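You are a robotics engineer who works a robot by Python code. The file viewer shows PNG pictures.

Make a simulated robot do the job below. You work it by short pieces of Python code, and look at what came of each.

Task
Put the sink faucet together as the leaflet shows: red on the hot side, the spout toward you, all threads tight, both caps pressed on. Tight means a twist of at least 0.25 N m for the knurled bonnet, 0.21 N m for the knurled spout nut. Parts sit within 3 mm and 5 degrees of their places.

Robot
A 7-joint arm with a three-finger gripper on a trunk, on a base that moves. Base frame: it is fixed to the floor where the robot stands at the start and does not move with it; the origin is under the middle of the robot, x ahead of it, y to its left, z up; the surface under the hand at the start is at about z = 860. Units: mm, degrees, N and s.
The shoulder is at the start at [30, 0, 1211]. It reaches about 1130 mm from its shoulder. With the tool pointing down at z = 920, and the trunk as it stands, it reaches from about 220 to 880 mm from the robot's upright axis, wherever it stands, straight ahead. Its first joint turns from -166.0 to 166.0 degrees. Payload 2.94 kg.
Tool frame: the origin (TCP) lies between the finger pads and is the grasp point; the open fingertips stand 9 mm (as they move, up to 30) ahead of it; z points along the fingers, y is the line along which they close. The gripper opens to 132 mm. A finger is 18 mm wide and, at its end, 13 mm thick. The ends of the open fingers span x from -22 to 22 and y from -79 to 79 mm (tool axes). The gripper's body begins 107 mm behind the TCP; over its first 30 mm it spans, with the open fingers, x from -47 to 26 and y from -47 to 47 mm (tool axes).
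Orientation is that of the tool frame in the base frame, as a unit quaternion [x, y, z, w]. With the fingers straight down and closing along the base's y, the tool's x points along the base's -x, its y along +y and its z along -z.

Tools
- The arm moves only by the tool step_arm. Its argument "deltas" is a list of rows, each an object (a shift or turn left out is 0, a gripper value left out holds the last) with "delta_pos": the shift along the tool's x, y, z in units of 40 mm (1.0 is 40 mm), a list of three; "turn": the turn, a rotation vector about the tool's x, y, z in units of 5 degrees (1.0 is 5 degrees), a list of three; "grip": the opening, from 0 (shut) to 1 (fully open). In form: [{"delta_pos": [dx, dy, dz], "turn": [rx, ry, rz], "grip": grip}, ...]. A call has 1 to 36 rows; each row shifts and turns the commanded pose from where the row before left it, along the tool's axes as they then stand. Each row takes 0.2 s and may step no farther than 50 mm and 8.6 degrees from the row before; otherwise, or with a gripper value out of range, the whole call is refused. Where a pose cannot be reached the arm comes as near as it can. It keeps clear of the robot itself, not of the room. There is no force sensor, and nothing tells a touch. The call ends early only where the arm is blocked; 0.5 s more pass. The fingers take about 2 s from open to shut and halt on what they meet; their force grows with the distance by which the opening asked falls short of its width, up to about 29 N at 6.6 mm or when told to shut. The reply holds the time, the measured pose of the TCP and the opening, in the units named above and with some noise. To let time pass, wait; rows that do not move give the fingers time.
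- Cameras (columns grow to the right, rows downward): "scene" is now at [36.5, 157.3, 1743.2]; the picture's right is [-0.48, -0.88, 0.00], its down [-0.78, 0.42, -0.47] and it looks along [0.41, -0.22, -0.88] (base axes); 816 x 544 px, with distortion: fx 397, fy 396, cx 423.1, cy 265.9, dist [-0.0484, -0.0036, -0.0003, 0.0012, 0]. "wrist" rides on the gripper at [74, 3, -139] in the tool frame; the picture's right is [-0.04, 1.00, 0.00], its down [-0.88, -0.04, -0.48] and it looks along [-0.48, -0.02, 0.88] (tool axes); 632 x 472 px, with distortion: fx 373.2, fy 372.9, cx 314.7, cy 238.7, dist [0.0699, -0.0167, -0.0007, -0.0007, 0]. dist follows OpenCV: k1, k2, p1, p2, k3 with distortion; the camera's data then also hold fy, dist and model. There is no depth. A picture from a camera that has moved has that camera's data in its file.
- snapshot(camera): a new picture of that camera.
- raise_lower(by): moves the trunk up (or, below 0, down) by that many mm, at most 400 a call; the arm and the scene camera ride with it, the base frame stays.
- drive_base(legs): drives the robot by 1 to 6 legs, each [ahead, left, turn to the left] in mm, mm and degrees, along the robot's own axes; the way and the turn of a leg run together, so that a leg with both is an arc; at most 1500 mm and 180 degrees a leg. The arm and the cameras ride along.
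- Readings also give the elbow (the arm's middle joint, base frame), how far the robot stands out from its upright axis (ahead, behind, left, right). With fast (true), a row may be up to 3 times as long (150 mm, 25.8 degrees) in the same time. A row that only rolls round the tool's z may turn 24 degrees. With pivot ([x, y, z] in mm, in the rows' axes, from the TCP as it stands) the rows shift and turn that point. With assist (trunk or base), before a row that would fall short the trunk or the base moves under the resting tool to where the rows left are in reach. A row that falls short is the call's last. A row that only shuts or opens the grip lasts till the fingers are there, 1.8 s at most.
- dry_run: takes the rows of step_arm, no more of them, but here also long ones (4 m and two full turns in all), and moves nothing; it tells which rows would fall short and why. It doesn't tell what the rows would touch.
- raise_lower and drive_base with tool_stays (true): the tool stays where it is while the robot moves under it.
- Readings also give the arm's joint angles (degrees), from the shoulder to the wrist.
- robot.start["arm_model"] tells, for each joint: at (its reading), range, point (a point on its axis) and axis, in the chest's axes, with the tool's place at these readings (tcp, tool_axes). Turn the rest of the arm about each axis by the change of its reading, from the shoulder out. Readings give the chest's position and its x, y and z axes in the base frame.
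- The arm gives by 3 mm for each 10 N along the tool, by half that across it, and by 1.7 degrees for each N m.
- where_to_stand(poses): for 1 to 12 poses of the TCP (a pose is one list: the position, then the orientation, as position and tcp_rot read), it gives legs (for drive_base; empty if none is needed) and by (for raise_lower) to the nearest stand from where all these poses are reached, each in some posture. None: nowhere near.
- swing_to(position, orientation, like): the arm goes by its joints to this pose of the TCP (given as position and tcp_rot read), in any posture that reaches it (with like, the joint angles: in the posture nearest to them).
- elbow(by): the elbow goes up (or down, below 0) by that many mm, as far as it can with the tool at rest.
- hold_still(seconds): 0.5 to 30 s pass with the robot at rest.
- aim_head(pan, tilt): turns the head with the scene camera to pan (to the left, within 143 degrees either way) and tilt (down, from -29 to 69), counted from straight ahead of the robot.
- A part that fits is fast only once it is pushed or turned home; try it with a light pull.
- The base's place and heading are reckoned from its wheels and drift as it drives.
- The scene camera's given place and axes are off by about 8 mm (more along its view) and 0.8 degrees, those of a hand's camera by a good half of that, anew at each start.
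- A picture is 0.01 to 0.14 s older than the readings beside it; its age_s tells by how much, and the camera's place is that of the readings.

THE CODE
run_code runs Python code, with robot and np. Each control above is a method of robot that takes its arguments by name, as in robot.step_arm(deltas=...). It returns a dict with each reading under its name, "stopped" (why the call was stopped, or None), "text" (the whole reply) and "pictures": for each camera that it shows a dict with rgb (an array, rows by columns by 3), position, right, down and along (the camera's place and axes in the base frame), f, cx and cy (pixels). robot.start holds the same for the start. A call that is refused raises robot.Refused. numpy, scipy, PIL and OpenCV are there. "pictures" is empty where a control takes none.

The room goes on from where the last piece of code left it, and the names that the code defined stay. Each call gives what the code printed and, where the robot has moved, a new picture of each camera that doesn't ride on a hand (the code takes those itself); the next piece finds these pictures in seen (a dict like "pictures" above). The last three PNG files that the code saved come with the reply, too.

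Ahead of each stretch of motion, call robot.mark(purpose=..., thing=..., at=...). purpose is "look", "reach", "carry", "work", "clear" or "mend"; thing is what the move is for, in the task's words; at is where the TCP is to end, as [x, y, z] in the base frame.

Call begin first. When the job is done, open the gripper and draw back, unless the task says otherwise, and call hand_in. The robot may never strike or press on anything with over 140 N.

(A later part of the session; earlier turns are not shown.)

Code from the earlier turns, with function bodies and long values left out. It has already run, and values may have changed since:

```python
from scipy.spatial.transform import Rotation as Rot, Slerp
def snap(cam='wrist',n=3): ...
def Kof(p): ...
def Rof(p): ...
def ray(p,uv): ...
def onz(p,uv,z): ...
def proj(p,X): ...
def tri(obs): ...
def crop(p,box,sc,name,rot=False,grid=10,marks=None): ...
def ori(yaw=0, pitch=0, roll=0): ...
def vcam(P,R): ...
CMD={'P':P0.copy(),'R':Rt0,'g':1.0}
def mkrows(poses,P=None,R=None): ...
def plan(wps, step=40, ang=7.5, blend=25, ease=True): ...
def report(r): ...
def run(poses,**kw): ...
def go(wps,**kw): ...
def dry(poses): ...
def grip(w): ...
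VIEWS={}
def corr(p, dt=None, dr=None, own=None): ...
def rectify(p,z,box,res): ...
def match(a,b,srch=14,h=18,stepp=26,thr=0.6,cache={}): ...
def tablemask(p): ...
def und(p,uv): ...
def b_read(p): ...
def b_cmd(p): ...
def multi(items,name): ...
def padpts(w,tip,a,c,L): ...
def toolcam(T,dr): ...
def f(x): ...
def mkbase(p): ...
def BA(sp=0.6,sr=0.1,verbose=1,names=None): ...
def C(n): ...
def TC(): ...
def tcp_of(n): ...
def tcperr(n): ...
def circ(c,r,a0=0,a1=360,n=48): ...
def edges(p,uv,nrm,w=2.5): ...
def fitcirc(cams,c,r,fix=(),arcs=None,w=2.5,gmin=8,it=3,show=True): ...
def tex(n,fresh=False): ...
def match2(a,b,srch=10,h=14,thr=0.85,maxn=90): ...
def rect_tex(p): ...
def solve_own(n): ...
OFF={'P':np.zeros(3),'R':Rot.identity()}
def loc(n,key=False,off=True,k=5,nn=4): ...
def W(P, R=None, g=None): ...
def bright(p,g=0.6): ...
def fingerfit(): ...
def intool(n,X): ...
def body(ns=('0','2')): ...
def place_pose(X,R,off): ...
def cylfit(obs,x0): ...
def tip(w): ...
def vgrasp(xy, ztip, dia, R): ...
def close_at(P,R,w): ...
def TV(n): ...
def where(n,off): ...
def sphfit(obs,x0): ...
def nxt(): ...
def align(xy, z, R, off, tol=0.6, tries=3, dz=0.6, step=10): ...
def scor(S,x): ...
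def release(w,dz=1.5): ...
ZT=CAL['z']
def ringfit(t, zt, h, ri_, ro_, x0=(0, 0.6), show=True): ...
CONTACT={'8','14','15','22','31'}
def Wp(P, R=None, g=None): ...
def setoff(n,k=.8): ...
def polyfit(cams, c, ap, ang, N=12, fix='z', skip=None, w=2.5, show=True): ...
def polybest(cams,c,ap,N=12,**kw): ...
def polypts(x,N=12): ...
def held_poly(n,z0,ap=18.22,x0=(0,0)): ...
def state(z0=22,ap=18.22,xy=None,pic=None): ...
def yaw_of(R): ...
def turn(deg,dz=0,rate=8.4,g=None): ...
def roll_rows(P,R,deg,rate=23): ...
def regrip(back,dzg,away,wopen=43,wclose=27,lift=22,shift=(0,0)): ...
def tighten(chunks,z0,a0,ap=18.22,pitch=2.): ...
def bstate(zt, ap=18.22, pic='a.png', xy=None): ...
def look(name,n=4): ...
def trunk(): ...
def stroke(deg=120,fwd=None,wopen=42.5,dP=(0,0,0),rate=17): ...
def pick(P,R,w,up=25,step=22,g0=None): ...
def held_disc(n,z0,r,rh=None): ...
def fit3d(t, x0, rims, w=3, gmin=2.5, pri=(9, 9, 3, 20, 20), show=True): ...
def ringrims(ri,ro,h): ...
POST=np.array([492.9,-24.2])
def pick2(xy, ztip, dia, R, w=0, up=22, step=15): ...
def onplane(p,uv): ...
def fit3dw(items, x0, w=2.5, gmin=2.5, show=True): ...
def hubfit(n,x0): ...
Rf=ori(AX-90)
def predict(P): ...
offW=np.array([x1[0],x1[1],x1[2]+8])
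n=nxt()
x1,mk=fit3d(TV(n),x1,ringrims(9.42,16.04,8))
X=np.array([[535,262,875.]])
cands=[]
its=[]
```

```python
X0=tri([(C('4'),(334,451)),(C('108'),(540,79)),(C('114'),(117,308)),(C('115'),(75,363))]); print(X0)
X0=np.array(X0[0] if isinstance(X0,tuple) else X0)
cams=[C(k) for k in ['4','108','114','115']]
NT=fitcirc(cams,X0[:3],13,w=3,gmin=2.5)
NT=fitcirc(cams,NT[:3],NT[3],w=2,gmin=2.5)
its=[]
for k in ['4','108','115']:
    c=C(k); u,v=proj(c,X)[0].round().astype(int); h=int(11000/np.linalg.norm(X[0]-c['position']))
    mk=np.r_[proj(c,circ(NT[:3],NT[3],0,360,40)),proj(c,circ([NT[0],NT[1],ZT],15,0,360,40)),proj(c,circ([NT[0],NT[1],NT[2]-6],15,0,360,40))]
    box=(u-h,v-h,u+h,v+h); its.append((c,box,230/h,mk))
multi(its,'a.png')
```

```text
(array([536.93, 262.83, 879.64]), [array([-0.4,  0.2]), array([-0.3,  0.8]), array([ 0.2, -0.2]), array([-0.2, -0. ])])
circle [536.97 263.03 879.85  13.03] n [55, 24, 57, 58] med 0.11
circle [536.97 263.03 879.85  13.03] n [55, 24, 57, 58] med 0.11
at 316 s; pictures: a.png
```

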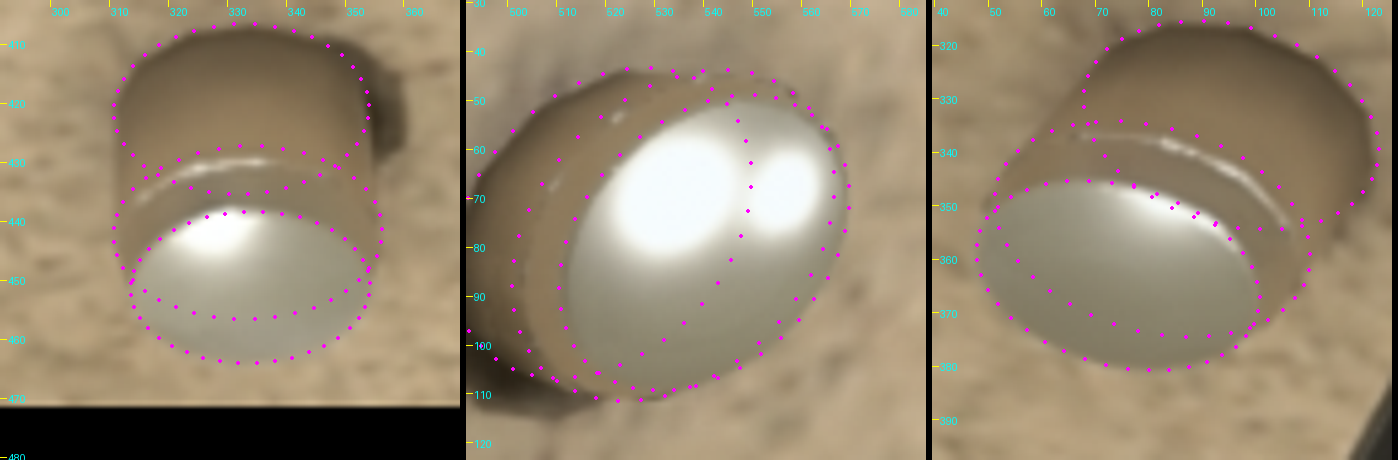

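```python
for k in ['4','114','115','109','108']:
    c=C(k); az=np.degrees(np.arctan2(c['position'][1]-NT[1],c['position'][0]-NT[0]))
    x=polybest([c],[NT[0],NT[1],ZT],14.3,fix='zxy',skip=lambda a: abs((a-az+180)%360-180)>65)
its=[]
for k in ['4','108','115']:
    c=C(k); u,v=proj(c,X)[0].round().astype(int); h=int(11000/np.linalg.norm(X[0]-c['position']))
    xx=x.copy(); xx[2]=ZT+16
    mk=np.r_[proj(c,polypts(x)),proj(c,polypts(xx))]
    box=(u-h,v-h,u+h,v+h); its.append((c,box,230/h,mk))
multi(its,'a.png')
```

```text
poly [536.97 263.03 858.92  14.41  26.46] 0.25
poly [536.97 263.03 858.92  14.46  27.75] 0.17
poly [536.97 263.03 858.92  14.43  27.17] 0.19
poly [536.97 263.03 858.92  14.52  27.54] 0.12
poly [536.97 263.03 858.92  14.51  26.92] 0.08
at 316 s; pictures: a.png
```

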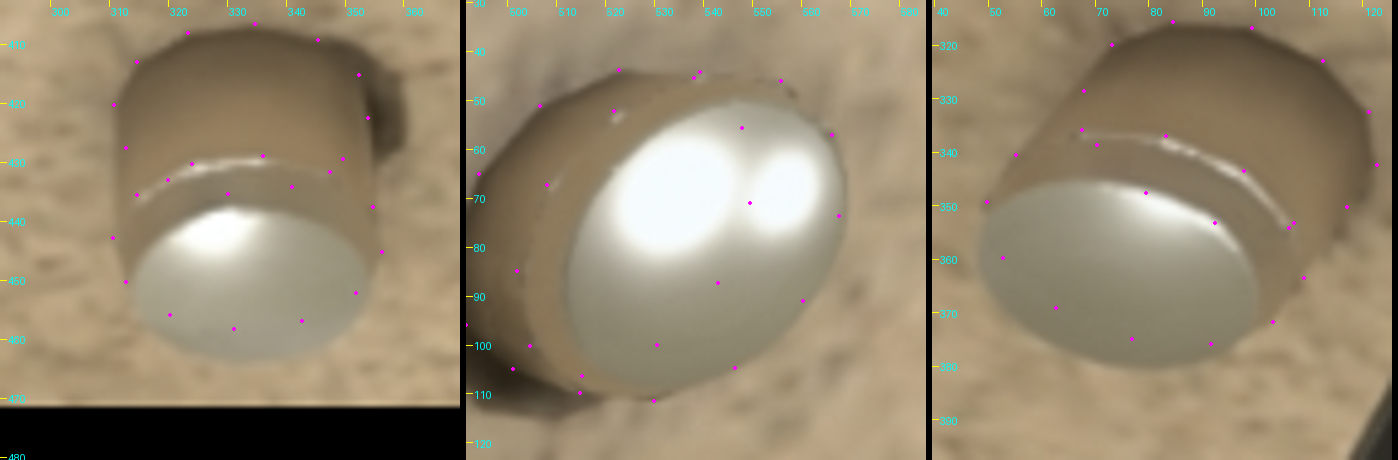

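```python
robot.mark(purpose='clear',thing='white washer',at=[493.,-25.,1055.])
release(39,dz=.6)
P0=CMD['P'].copy(); Rn=ori(87.2)
Pg=vgrasp(NT[:2],ZT+1.5,28.9,Rn)
go([(P0+[0,0,36],None,None)],step=20)
n=nxt(); loc(n); vA=n
robot.mark(purpose='reach',thing='spout nut',at=[float(v) for v in Pg])
go([(P0+[4,40,62],ori(18),None),Wp([Pg[0]-5,Pg[1]-50,1010],ori(72),44),Wp(Pg+[0,0,42],Rn,44)],step=38,blend=50)
n=nxt(); loc(n)
wa=fitcirc([C(vA)],[*POST,989],16.04,fix='r',w=3,gmin=2)
x=fitcirc([C(n)],NT[:3],NT[3],fix='z',w=3,gmin=2)
multi([(C(vA),(200,80,420,300),3),(C(n),(200,80,420,300),3,proj(C(n),circ(x[:3],x[3],0,360,30)))],'a.png')
```

```text
t 317.6 pos [ 491.6  -26.  1011.7] err [-0.54 -2.82  4.39] rerr [0.05, -0.16, -0.19] w 39.0 J [3.3, 1.4, 36.5, 105.0, 0.2, 36.7, -9.9]  
t 319.2 pos [ 492.5  -25.1 1048.6] err [ 0.36 -1.92  5.29] rerr [0.05, -0.16, -0.19] w 39.0 J [3.4, -1.1, 34.3, 105.3, 0.2, 41.2, -9.9]  
view 141 fit (420, np.float64(0.23)) own [-0.09 -0.81 -0.29  0.01 -0.01 -0.04] TCP [ 492.32  -25.71 1048.6 ] tcp-cmd [ 0.18 -2.53  5.28] [ 0.1  -0.21 -0.19]
t 322.9 pos [537.8 264.9 932.7] err [ 2.07 -0.5   5.32] rerr [0.16, -0.17, -0.52] w 43.6 J [-27.4, 20.5, 35.5, 87.6, 0.1, 35.8, -59.5]  
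view 142 fit (393, np.float64(0.31)) own [ 0.6  -0.11 -0.19  0.11 -0.01  0.04] TCP [538.69 264.32 932.61] tcp-cmd [ 2.97 -1.07  5.24] [ 0.23 -0.22 -0.46]
circle [492.25 -24.66 990.06  16.04] n [57] med 0.13
circle [537.24 263.24 879.85  12.85] n [54] med 0.28
at 323 s; pictures: scene, a.png
```

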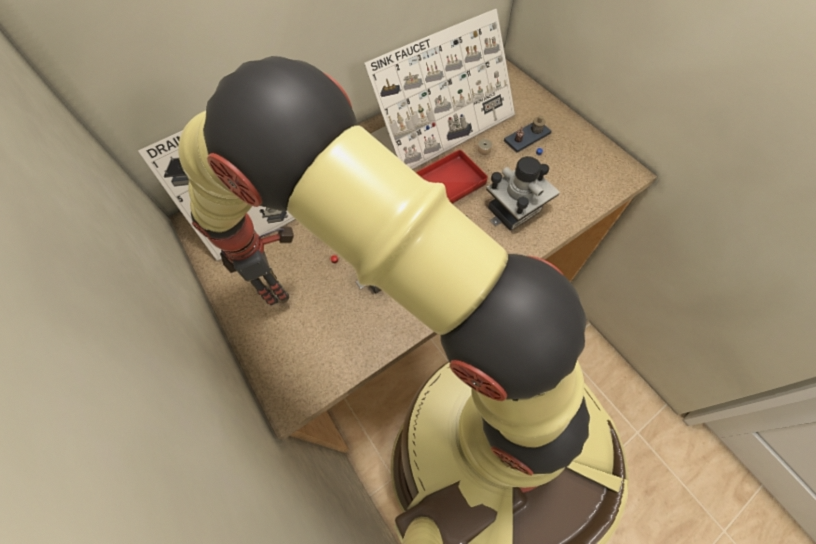

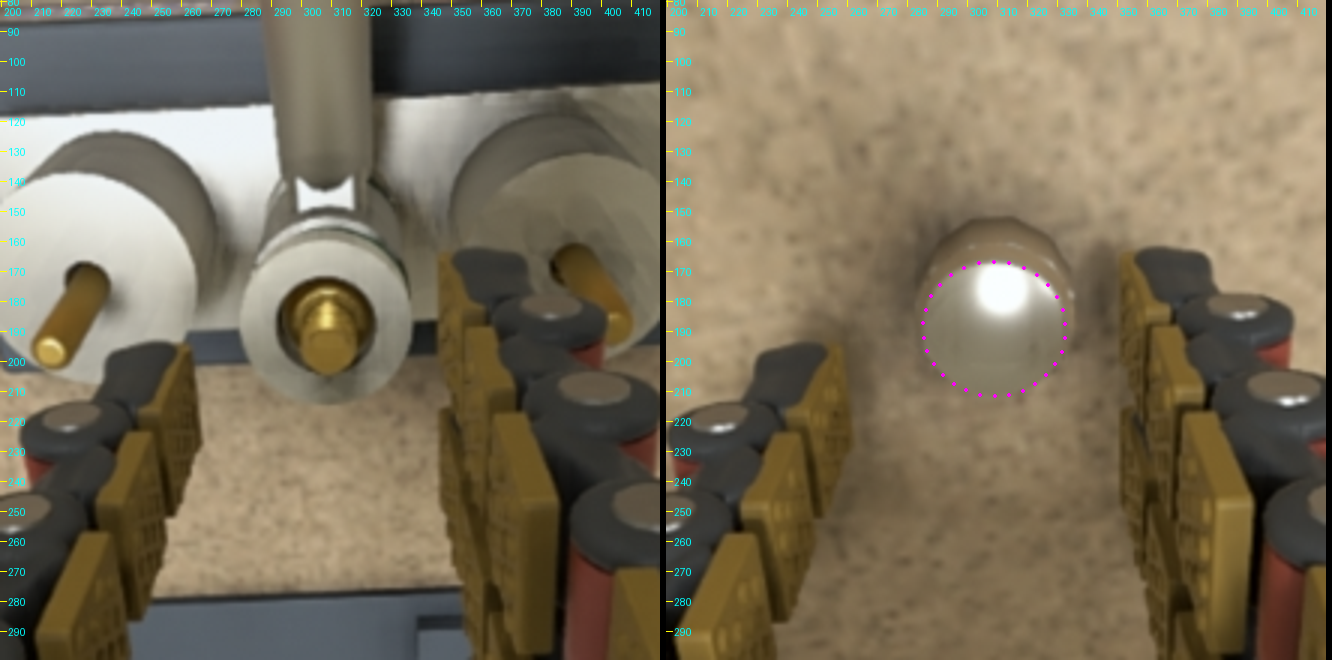

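```python
setoff(n,1); NXY=np.array([537.15,263.15]); ng=pick2(NXY,ZT+2.0,28.9,Rn)
offN=intool(ng,[*NXY,ZT]); print('off',offN)
x=fitcirc([TV(ng)],[0,0,offN[2]-20.95],13,fix='z',w=3,gmin=2)
crop(bright(C(ng),.7),(220,130,400,310),5,'a.png',marks=proj(TV(ng),circ(x[:3],x[3],0,360,30)))
```

```text
t 324.3 pos [537.  262.3 892. ] err [ 2.54 -1.91  5.45] rerr [0.23, -0.07, -0.09] w 43.6 J [-27.3, 23.9, 37.1, 86.2, 0.1, 32.4, -60.0]  
view 143 fit (394, np.float64(0.3)) own [ 1.23  0.25  0.15  0.04 -0.06 -0.01] TCP [537.96 262.94 892.27] tcp-cmd [ 3.49 -1.27  5.71] [ 0.19 -0.15 -0.1 ]
   to go [-0.52  0.19 -1.17]
t 326.0 pos [538.1 262.5 890.6] err [ 4.08 -1.93  5.18] rerr [-0.1, 0.12, -0.31] w 28.6 J [-27.4, 24.1, 37.0, 86.1, 0.0, 32.6, -59.5]  
view 144 fit (399, np.float64(0.29)) own [ 0.42  0.45 -0.34  0.12 -0.02 -0.02] TCP [537.76 263.37 891.24] tcp-cmd [ 3.74 -1.06  5.82] [ 0.04  0.02 -0.32]
off [ 0.24  0.56 32.32]
circle [ 0.36  0.24 11.37 12.98] n [50] med 0.13
at 326 s; pictures: scene, a.png
```

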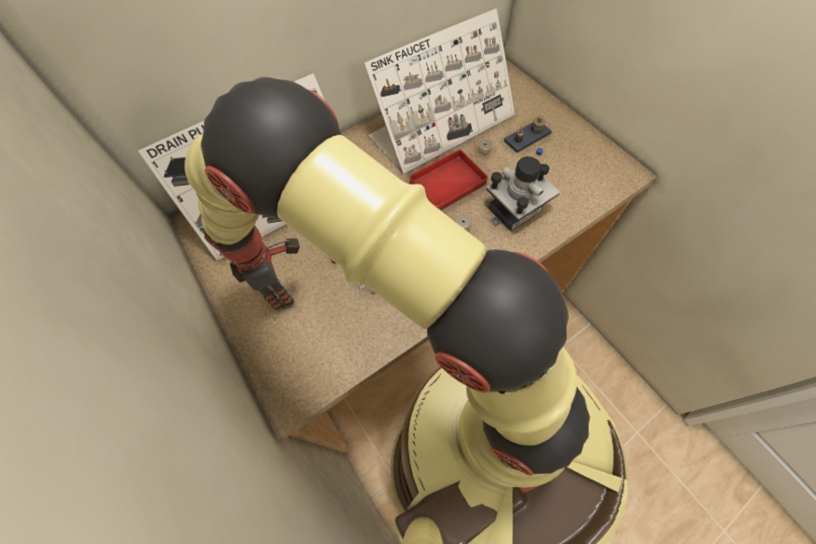

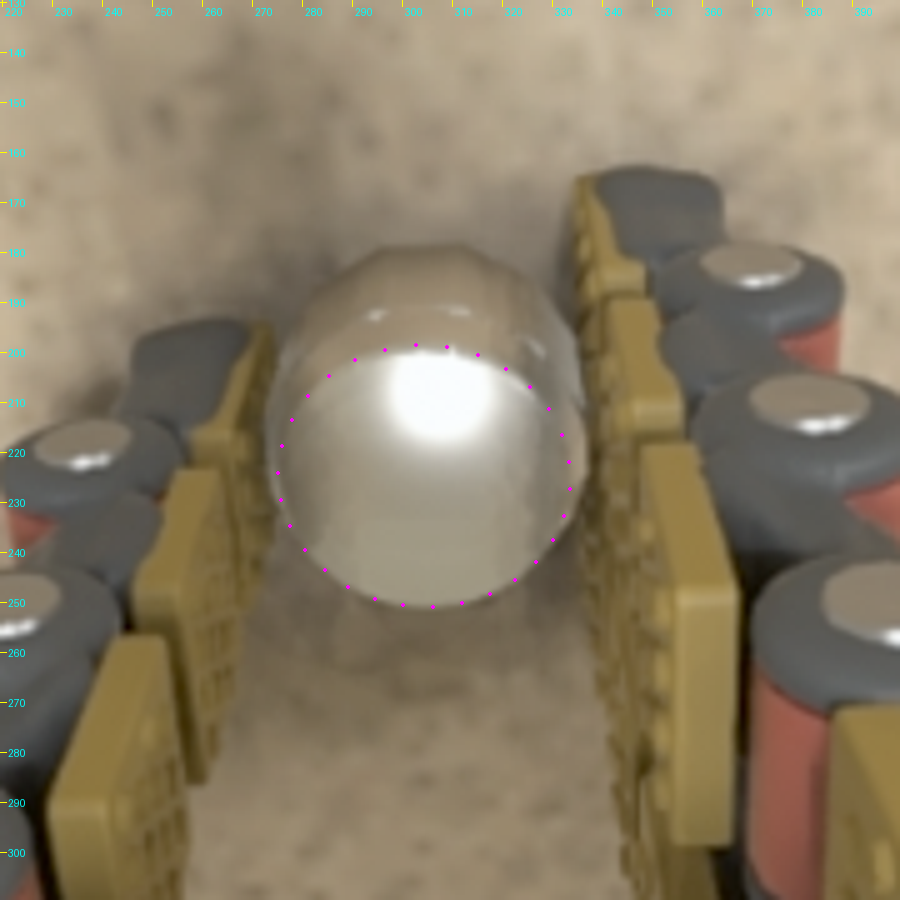

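```python
offN=np.array([.33,.3,32.32]); Rs=ori(156.56)
Pt=place_pose([*POST,1007],Rs,offN)
robot.mark(purpose='carry',thing='spout nut',at=[float(v) for v in place_pose([*POST,995],Rs,offN)])
P0=CMD['P'].copy()
pl=plan([(P0+[0,0,6],None,None)],step=6,ease=False)
sv=dict(CMD); CMD['P']=pl[-1][0]
pl+=plan([(P0+[0,-5,70],ori(95),None),Wp([512,110,1062],ori(130)),Wp([Pt[0]+1,Pt[1]+12,1064],Rs),Wp(Pt,Rs)],step=34,blend=45)
CMD.update(sv)
for p in pl: print(p[0],round(yaw_of(p[1])))
dry(pl)
run(pl); n=nxt(); loc(n)
x=fitcirc([TV(n)],[0.3,0.3,11.37],13,fix='z',w=3,gmin=2)
offN[:2]=x[:2]; print(where(n,offN))
crop(C(n),(150,80,480,380),3,'a.png',marks=proj(TV(n),circ(x[:3],x[3],0,360,30)))
```

```text
[534.02 264.43 891.42] 87
[534.02 263.14 907.87] 89
[533.79 259.28 940.  ] 93
[531.5  243.76 965.25] 99
[527.31 217.5  984.17] 105
[ 522.99  190.52 1002.66] 111
[ 518.68  163.54 1021.16] 118
[ 514.34  136.37 1039.04] 124
[ 509.86  107.46 1051.42] 130
[ 505.19   76.47 1057.25] 138
[ 500.39   43.92 1058.17] 145
[ 495.58   11.29 1058.8 ] 152
[ 491.97  -15.26 1049.33] 157
[ 491.34  -22.49 1034.54] 157
every row is in reach
t 329.3 pos [ 492.5  -23.7 1040.2] err [ 1.16 -1.21  5.66] rerr [0.11, -0.02, -0.33] w 28.6 J [3.1, -0.5, 34.9, 105.2, 0.1, 40.2, -159.4]  
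view 145 fit (408, np.float64(0.27)) own [ 1.09  0.59 -0.51 -0.02  0.01  0.06] TCP [ 493.31  -23.59 1039.47] tcp-cmd [ 1.97 -1.1   4.93] [ 0.03 -0.06 -0.22]
circle [ 0.5   0.37 11.37 13.02] n [46] med 0.29
[ 493.65  -24.11 1007.15]
at 329 s; pictures: scene, a.png
```

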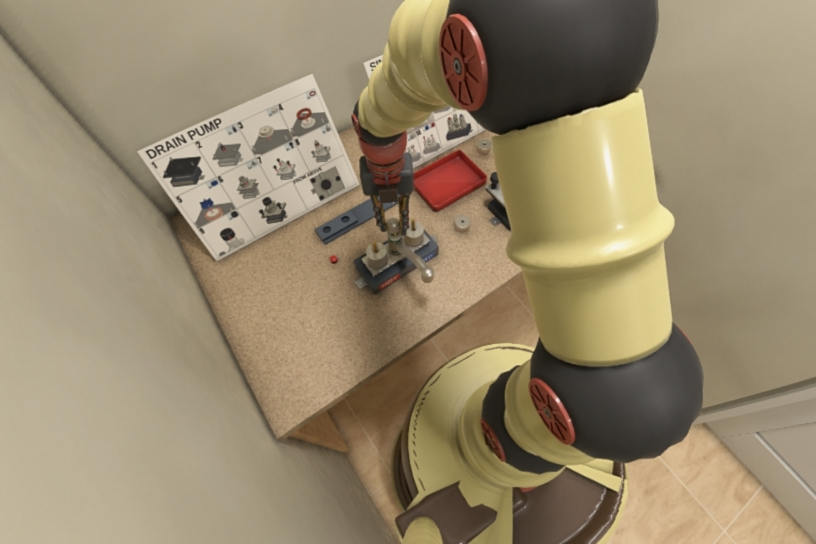

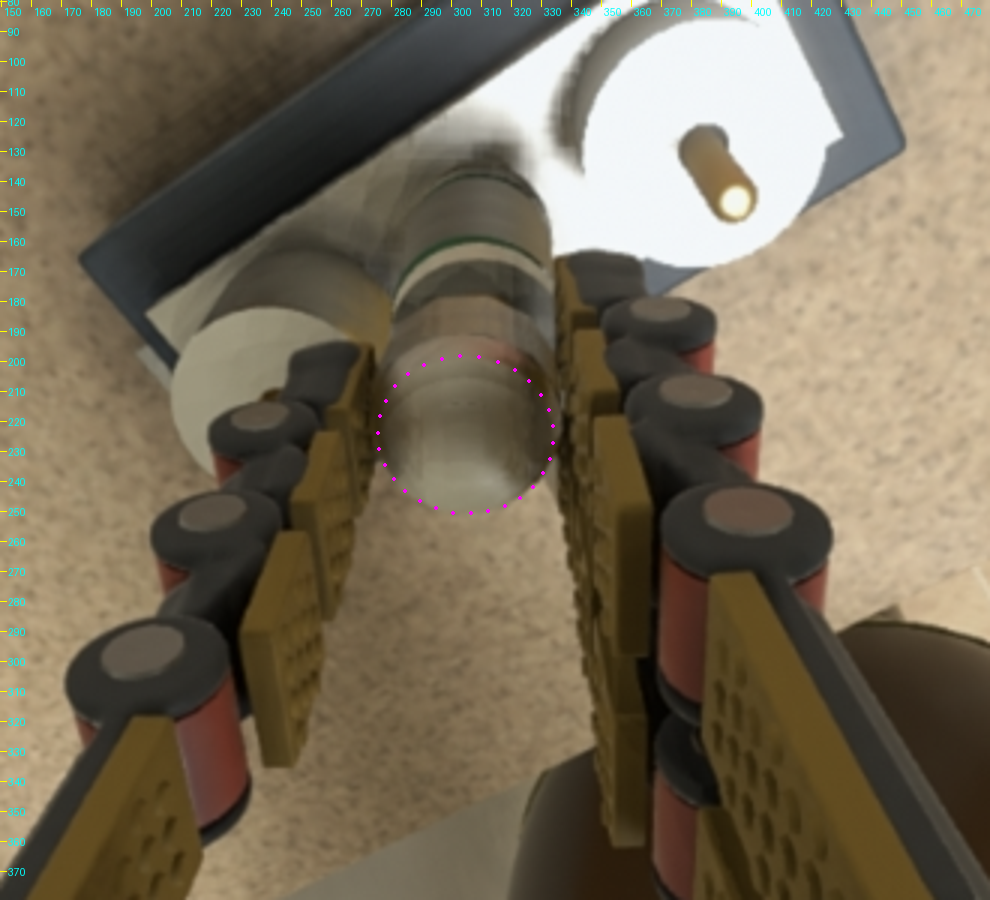

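```python
offN[:2]=[.4,.33]; setoff(n,.9); print(OFF['P'])
go([W(place_pose([*POST,996.5],Rs,offN),Rs)],step=4)
n=nxt(); CONTACT.add(n); loc(n,off=False)
x=fitcirc([TV(n)],[0.4,0.3,11.37],13,fix='r',w=3,gmin=2); print(where(n,offN))
crop(bright(C(n),.7),(220,130,400,310),5,'a.png',marks=proj(TV(n),circ([.4,.33,11.37],13,0,360,30)))
```

```text
[ 1.93 -1.11  4.91]
t 330.4 pos [ 491.5  -24.  1028.1] err [ 0.77 -1.37  4.19] rerr [-0.13, -0.11, -0.39] w 28.6 J [3.1, 0.1, 35.6, 105.2, 0.1, 38.8, -159.4]  
view 146 fit (401, np.float64(0.28)) own [ 0.65  0.57 -0.17  0.09 -0.03 -0.01] TCP [ 491.89  -23.61 1028.43] tcp-cmd [ 1.15 -0.98  4.52] [ 0.05 -0.12 -0.36]
circle [ 0.69  0.42 10.88 13.  ] n [49] med 0.25
[492.18 -24.06 996.11]
at 330 s; pictures: scene, a.png
```

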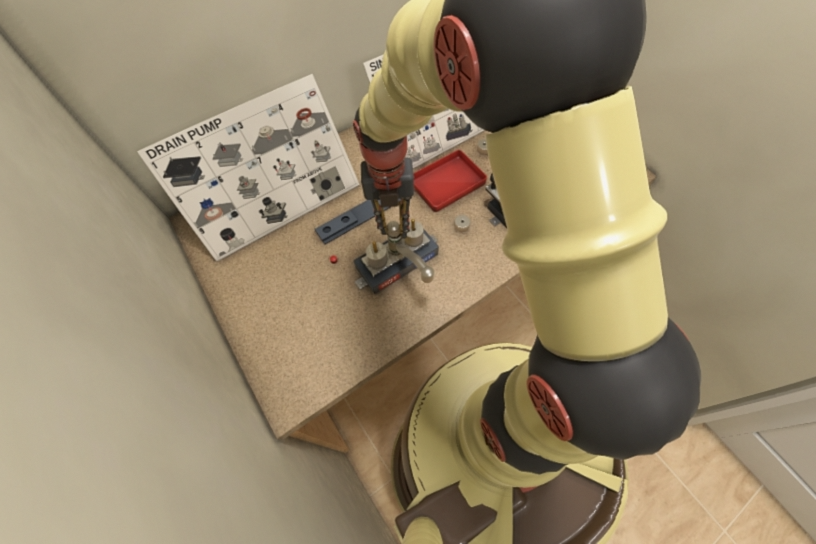

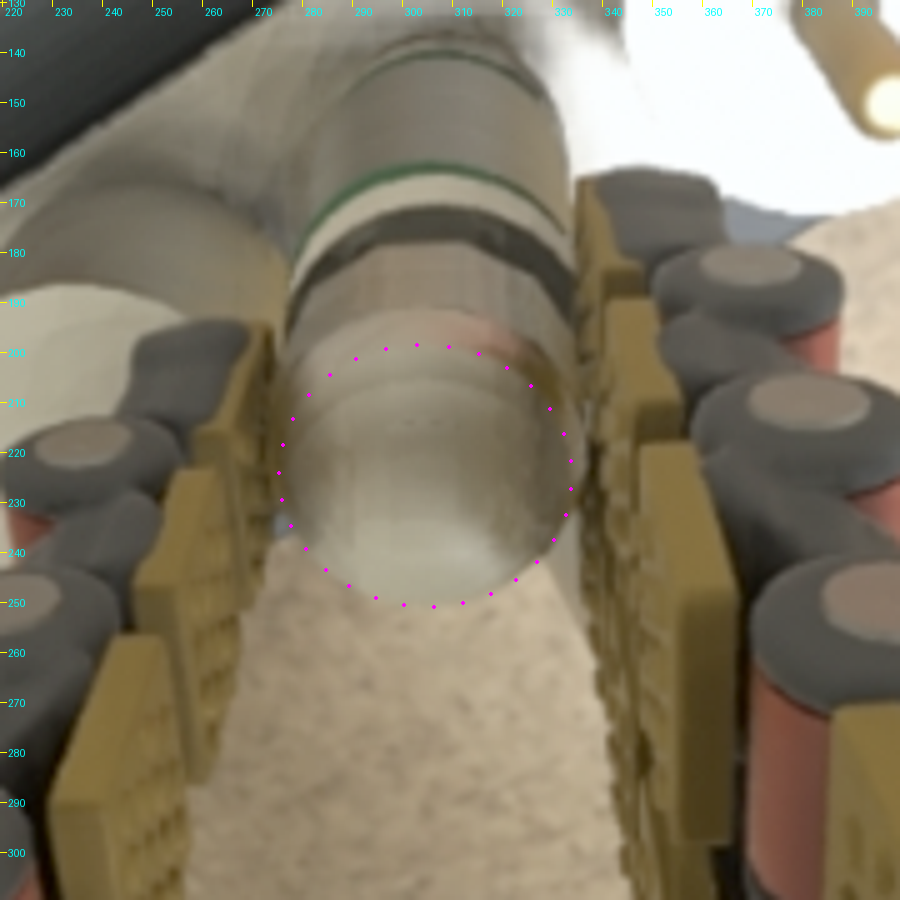

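```python
P=CMD['P']+[.5,0,-4]
run([(CMD['P']+[.3,0,-2],CMD['R'],None),(P,CMD['R'],None)])
n=nxt(); CONTACT.add(n); loc(n,off=False)
x=fitcirc([TV(n)],[0.4,0.3,11.37],13,fix='r',w=3,gmin=2); print(where(n,offN))
crop(bright(C(n),.7),(220,130,400,310),5,'a.png',marks=proj(TV(n),circ([.4,.33,11.37],13,0,360,30)))
```

```text
t 331.2 pos [ 492.8  -23.9 1025.2] err [ 1.57 -1.27  5.29] rerr [-0.13, -0.11, -0.39] w 28.6 J [3.0, 0.3, 35.8, 105.2, 0.0, 38.4, -159.2]  
view 147 fit (401, np.float64(0.29)) own [ 0.83  0.31 -0.2   0.06 -0.04 -0.  ] TCP [ 492.31  -23.77 1025.12] tcp-cmd [ 1.07 -1.14  5.21] [-0.01 -0.12 -0.36]
circle [ 0.83  0.31 11.45 13.  ] n [51] med 0.17
[492.59 -24.24 992.8 ]
at 331 s; pictures: scene, a.png
```

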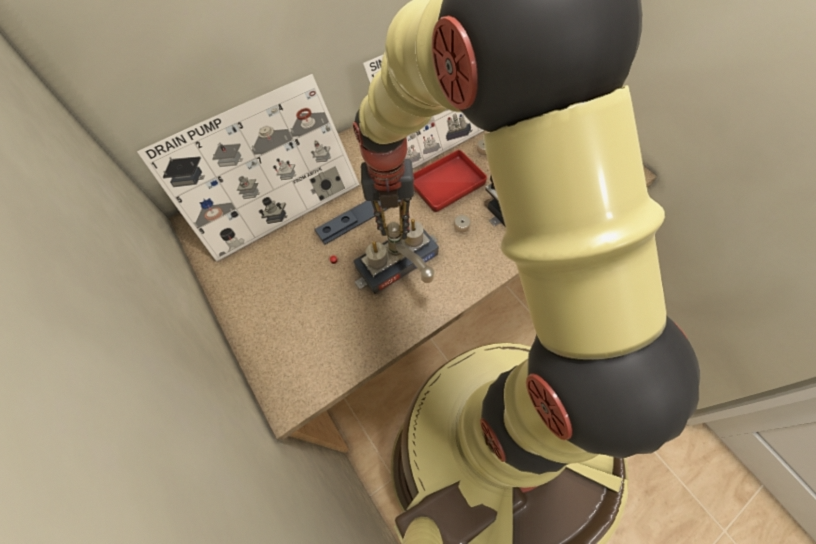

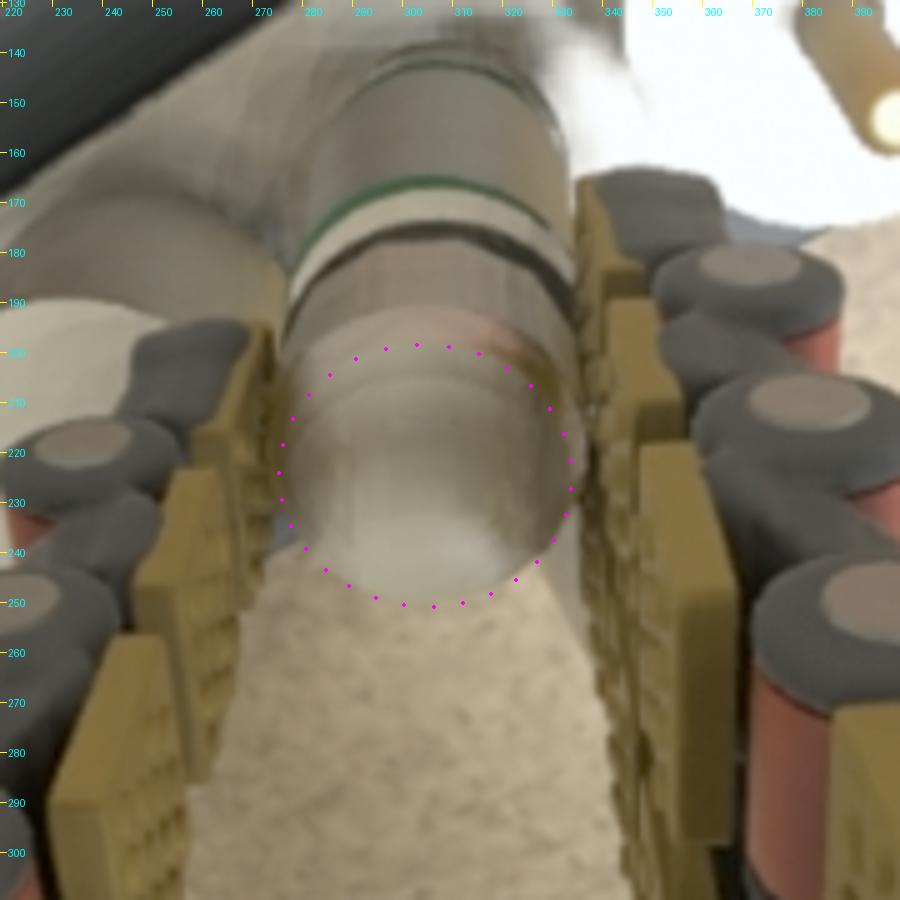

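```python
robot.mark(purpose='work',thing='spout nut',at=[492.9,-24.2,1021.5])
run([(CMD['P']+[.3,0,-2.4],CMD['R'],None)])
n=nxt(); CONTACT.add(n); loc(n,off=False)
x=fitcirc([TV(n)],[0.4,0.3,11.37],13,fix='r',w=3,gmin=2); print(where(n,offN))
crop(bright(C(n),.7),(220,130,400,310),5,'a.png',marks=proj(TV(n),circ([.4,.33,11.37],13,0,360,30)))
```

```text
t 331.6 pos [ 492.8  -23.9 1025.2] err [ 1.27 -1.27  7.69] rerr [-0.01, -0.13, -0.53] w 28.6 J [3.1, 0.5, 35.8, 105.1, 0.0, 38.4, -159.3]  
view 148 fit (405, np.float64(0.29)) own [ 0.87  0.52 -0.19  0.01 -0.03  0.07] TCP [ 492.31  -23.77 1025.1 ] tcp-cmd [ 0.77 -1.14  7.6 ] [ 0.01 -0.13 -0.36]
circle [ 0.8   0.3  11.51 13.  ] n [50] med 0.18
[492.6  -24.24 992.78]
at 332 s; pictures: scene, a.png
```

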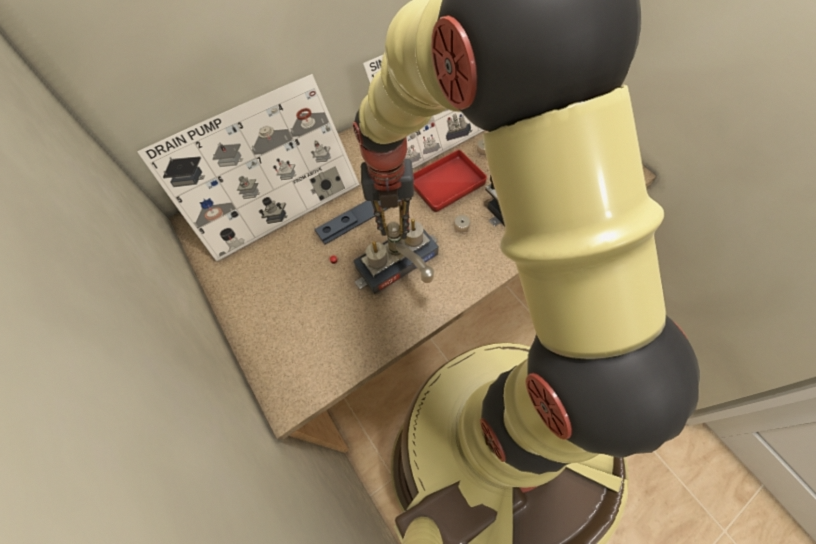

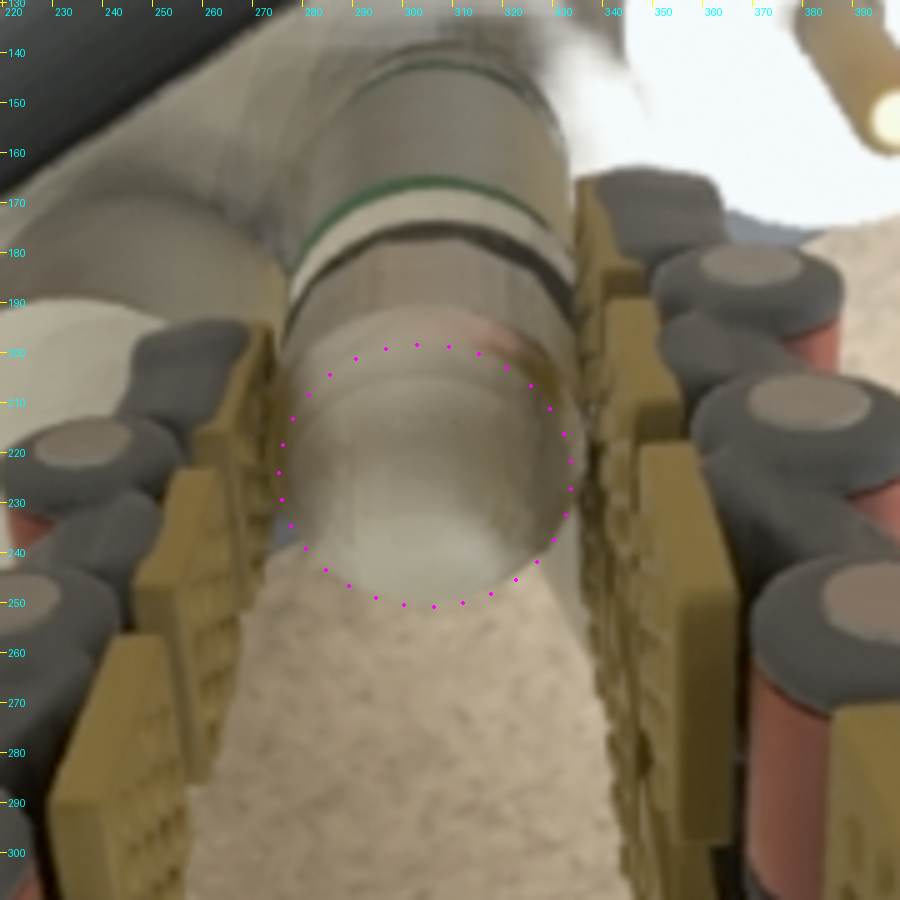

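```python
def nstate(pic='a.png'):
    n=nxt(); CONTACT.add(n); c=loc(n,off=False); t=TV(n); P,R=tcp_of(n)
    x=fitcirc([t],[0.4,0.3,NZ[0]],13,fix='r',w=3,gmin=2)
    print('   yaw',round(yaw_of(R),1),'lag',round(tcperr(n)[1][2],2),'top',where(n,x[:3]))
    if pic: crop(bright(c,.7),(200,110,420,330),4,pic,marks=proj(t,circ(x[:3],13,0,360,24)))
    return n
NZ=[11.4]
turn(300,dz=-.3,rate=15)
n=nstate()
```

```text
t 336.0 pos [ 492.5  -24.4 1023.5] err [ 0.97 -1.77  6.29] rerr [0.08, -0.24, -0.26] w 28.6 J [3.1, 0.6, 35.7, 105.3, 0.1, 38.0, 140.4]  
view 149 fit (307, np.float64(0.31)) own [-0.55  0.48 -0.28 -0.04  0.    0.15] TCP [ 492.11  -24.43 1023.63] tcp-cmd [ 0.58 -1.8   6.42] [ 0.01 -0.28 -0.09]
circle [ 0.43  0.58 12.25 13.  ] n [56] med 0.3
   yaw -143.5 lag -0.09 top [ 492.86  -24.64 1011.39]
at 336 s; pictures: scene, a.png
```

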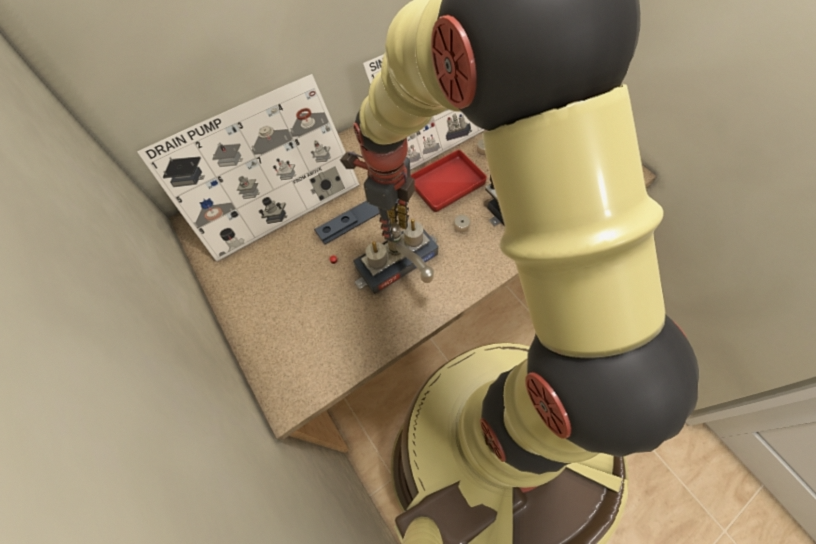

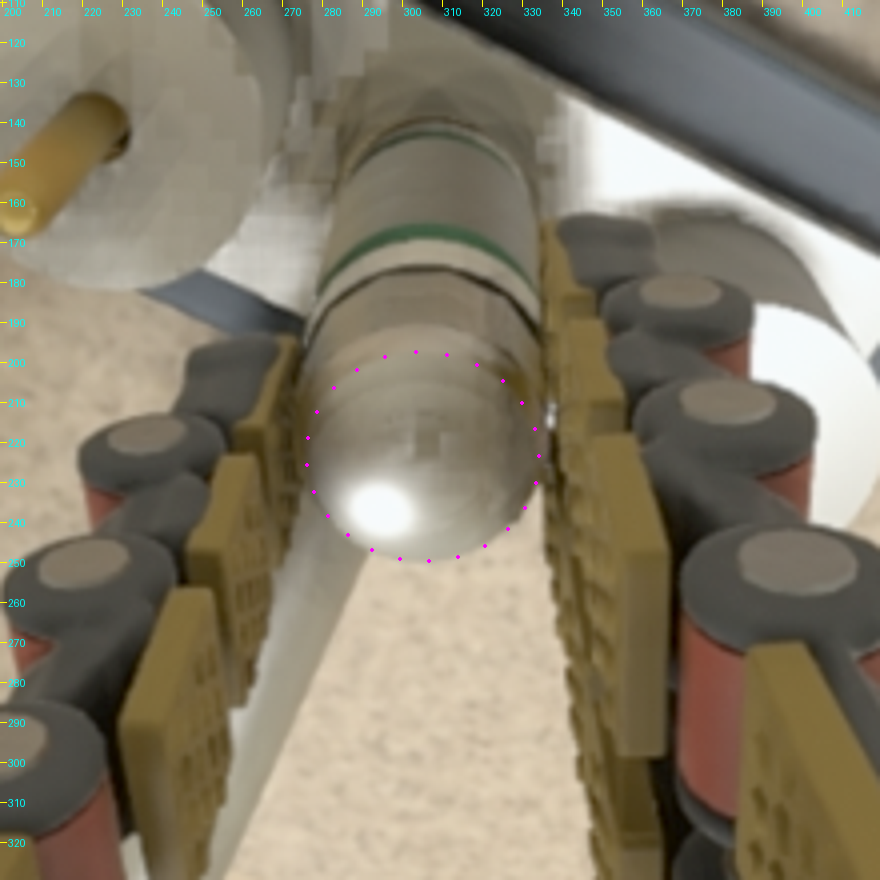

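```python
def nstroke(back,fwd,dP,dzf,wopen=39,rate=15):
    P=CMD['P'].copy(); R=CMD['R']; P2=P+np.array(dP,float)
    rows=[(P2,R,wopen/132),(P2,R,None),(P2,R,None)] if np.any(dP) else [(P,R,wopen/132)]
    rows+=roll_rows(P2,R,-back,24); R2=rows[-1][1]; rows+=[(P2,R2,None),(P2,R2,0)]
    N=int(np.ceil(fwd/rate)); rows+=[(P2+[0,0,dzf*(i+1)/N],R2*Rot.from_euler('z',fwd*(i+1)/N,degrees=True),None) for i in range(N)]
    return rows
rows=nstroke(300,270,(.3,.2,1.9),-1.3); print(len(rows))
```

```text
36
at 336 s; pictures: none, as the robot has not moved
```

```python
def nstroke(back,fwd,dP,dzf,wopen=39,rate=15):
    P=CMD['P'].copy(); R=CMD['R']; P2=P+np.array(dP,float)
    rows=[(P2,R,None)] if np.any(dP) else []
    rows+=[(P2,R,wopen/132)]
    rows+=roll_rows(P2,R,-back,24); R2=rows[-1][1]; rows+=[(P2,R2,None),(P2,R2,0)]
    if fwd:
        N=int(np.ceil(fwd/rate)); rows+=[(P2+[0,0,dzf*(i+1)/N],R2*Rot.from_euler('z',fwd*(i+1)/N,degrees=True),None) for i in range(N)]
    return rows
rows=nstroke(300,300,(.2,.1,1.9),-1.4,rate=16); print(len(rows))
run(rows); NZ=[12]; n=nstate()
```

```text
36
t 345.0 pos [ 492.7  -24.2 1024.2] err [ 0.97 -1.67  6.49] rerr [-0.1, -0.06, -0.52] w 28.6 J [3.1, 0.8, 35.5, 105.3, 0.1, 38.1, 140.8]  
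view 150 fit (308, np.float64(0.32)) own [-0.35  0.61 -0.75  0.04 -0.05  0.04] TCP [ 492.76  -23.92 1023.1 ] tcp-cmd [ 1.03 -1.39  5.4 ] [ 0.01 -0.1  -0.47]
circle [-0.08  0.59 12.42 13.  ] n [51] med 0.27
   yaw -143.8 lag -0.47 top [ 493.06  -24.44 1010.68]
at 345 s; pictures: scene, a.png
```

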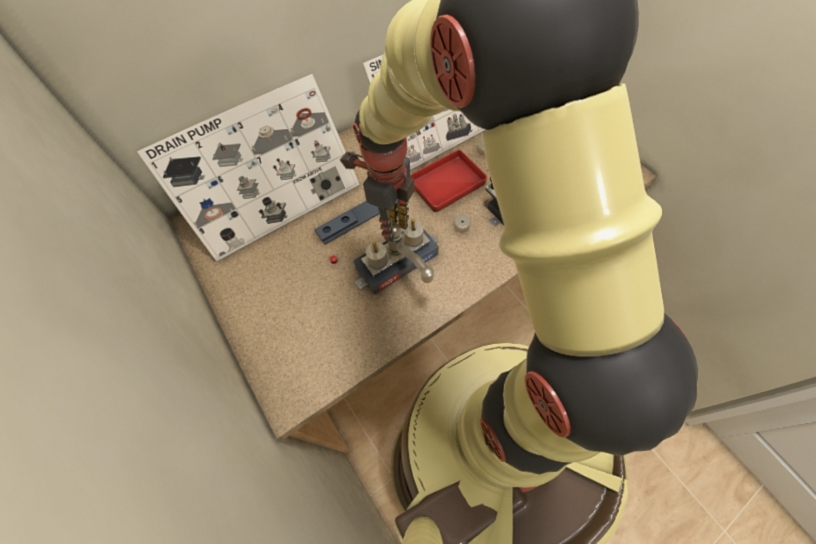

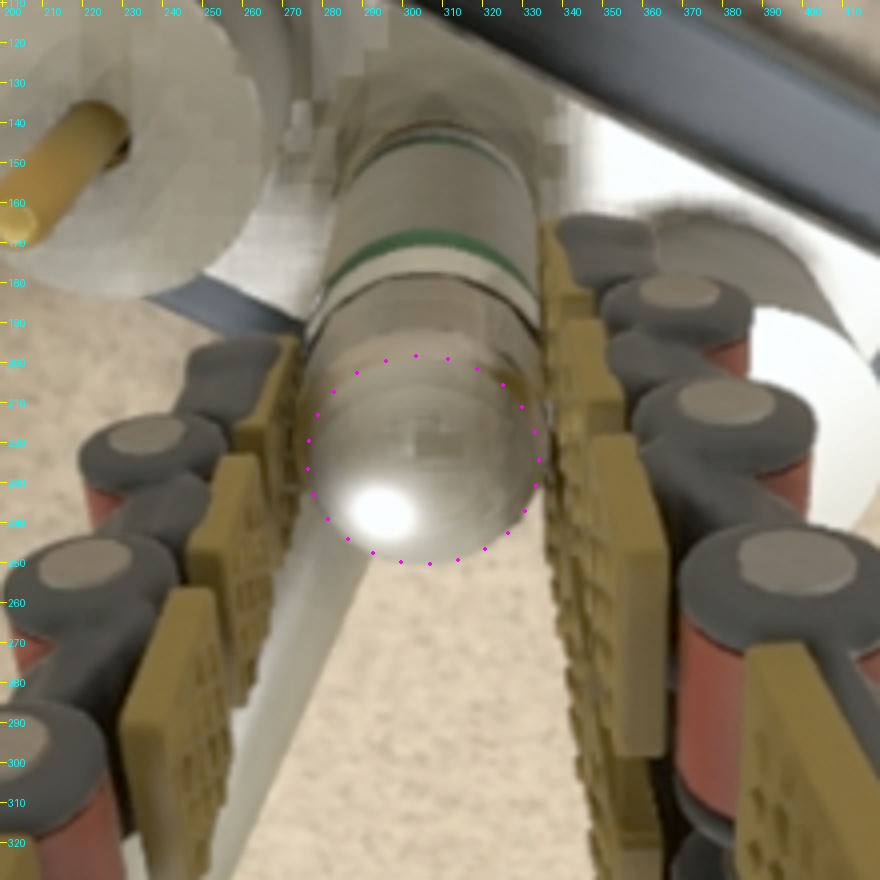

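```python
def nang(n,zb):
    t=TV(n); P,R=tcp_of(n)
    c=intool(n,[*POST,zb])
    hp=polybest([t],c,14.45,fix='zr',skip=lambda a: abs(a)>62)
    print('   in pads',round(hp[4],1),'nut angle',round((yaw_of(R)-hp[4])%30,1)); return hp
nang('149',991.3); nang('150',990.2)
rows=nstroke(300,150,(0,0,0),-.6,rate=15)
run(rows); n=nstate(); hp=nang(n,989.5)
```

```text
poly [ 1.98  0.31 32.33 14.45 25.05] 0.64
   in pads 25.0 nut angle 11.5
poly [ 0.83  0.06 32.9  14.45 28.19] 0.85
   in pads 28.2 nut angle 8.0
t 351.9 pos [ 492.5  -24.1 1021.4] err [ 0.77 -1.57  4.29] rerr [-0.21, -0.15, -0.55] w 28.6 J [3.0, 0.7, 35.8, 105.3, -0.2, 37.7, -9.0]  
view 151 fit (409, np.float64(0.25)) own [ 0.3  -0.07 -0.69  0.01 -0.1   0.12] TCP [ 492.99  -24.34 1021.32] tcp-cmd [ 1.26 -1.81  4.22] [-0.17 -0.3  -0.39]
circle [ 0.02  0.33 11.12 13.  ] n [45] med 0.26
   yaw 6.2 lag -0.39 top [ 492.99  -24.05 1010.2 ]
poly [ 0.16  0.34 31.82 14.45  0.62] 0.4
   in pads 0.6 nut angle 5.6
at 352 s; pictures: scene, a.png
```

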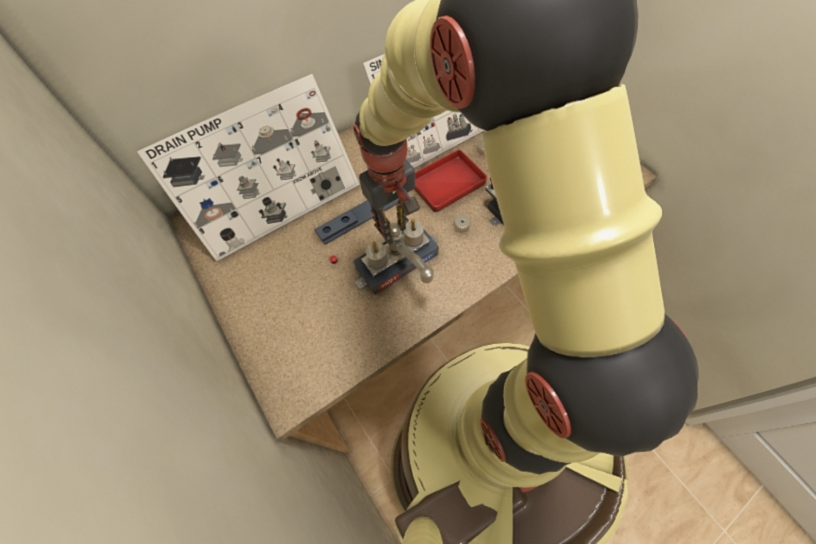

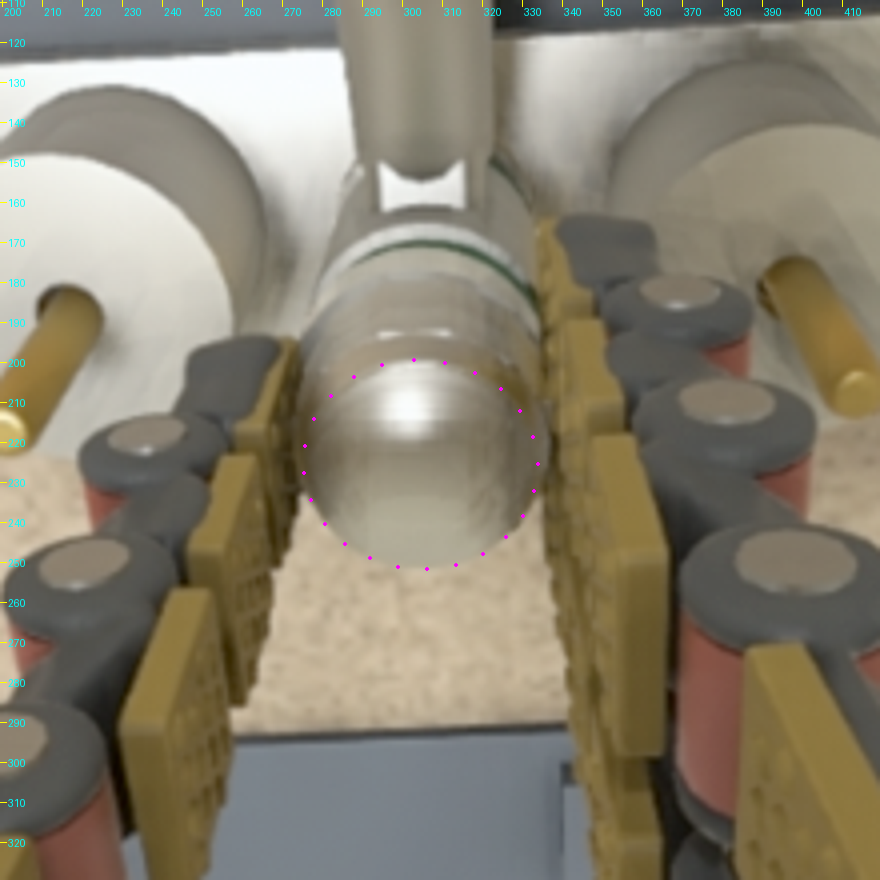

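```python
turn(75,dz=-.3,rate=12.5); NZ=[11.4]; n=nstate(); hp=nang(n,989.1)
```

```text
t 353.4 pos [ 492.4  -24.  1021.1] err [ 0.67 -1.47  4.29] rerr [-0.21, -0.14, -0.12] w 28.6 J [3.0, 0.8, 35.7, 105.3, -0.3, 37.8, 65.7]  
view 152 fit (320, np.float64(0.28)) own [-0.06 -0.37 -0.38 -0.    0.02  0.06] TCP [ 492.69  -24.32 1020.96] tcp-cmd [ 0.95 -1.79  4.16] [-0.22 -0.08 -0.05]
circle [-0.6   0.43 12.11 13.  ] n [52] med 0.21
   yaw -68.4 lag -0.05 top [ 493.32  -24.77 1008.86]
poly [ 0.93  0.91 31.86 14.45 29.23] 0.73
   in pads 29.2 nut angle 22.3
at 353 s; pictures: scene, a.png
```

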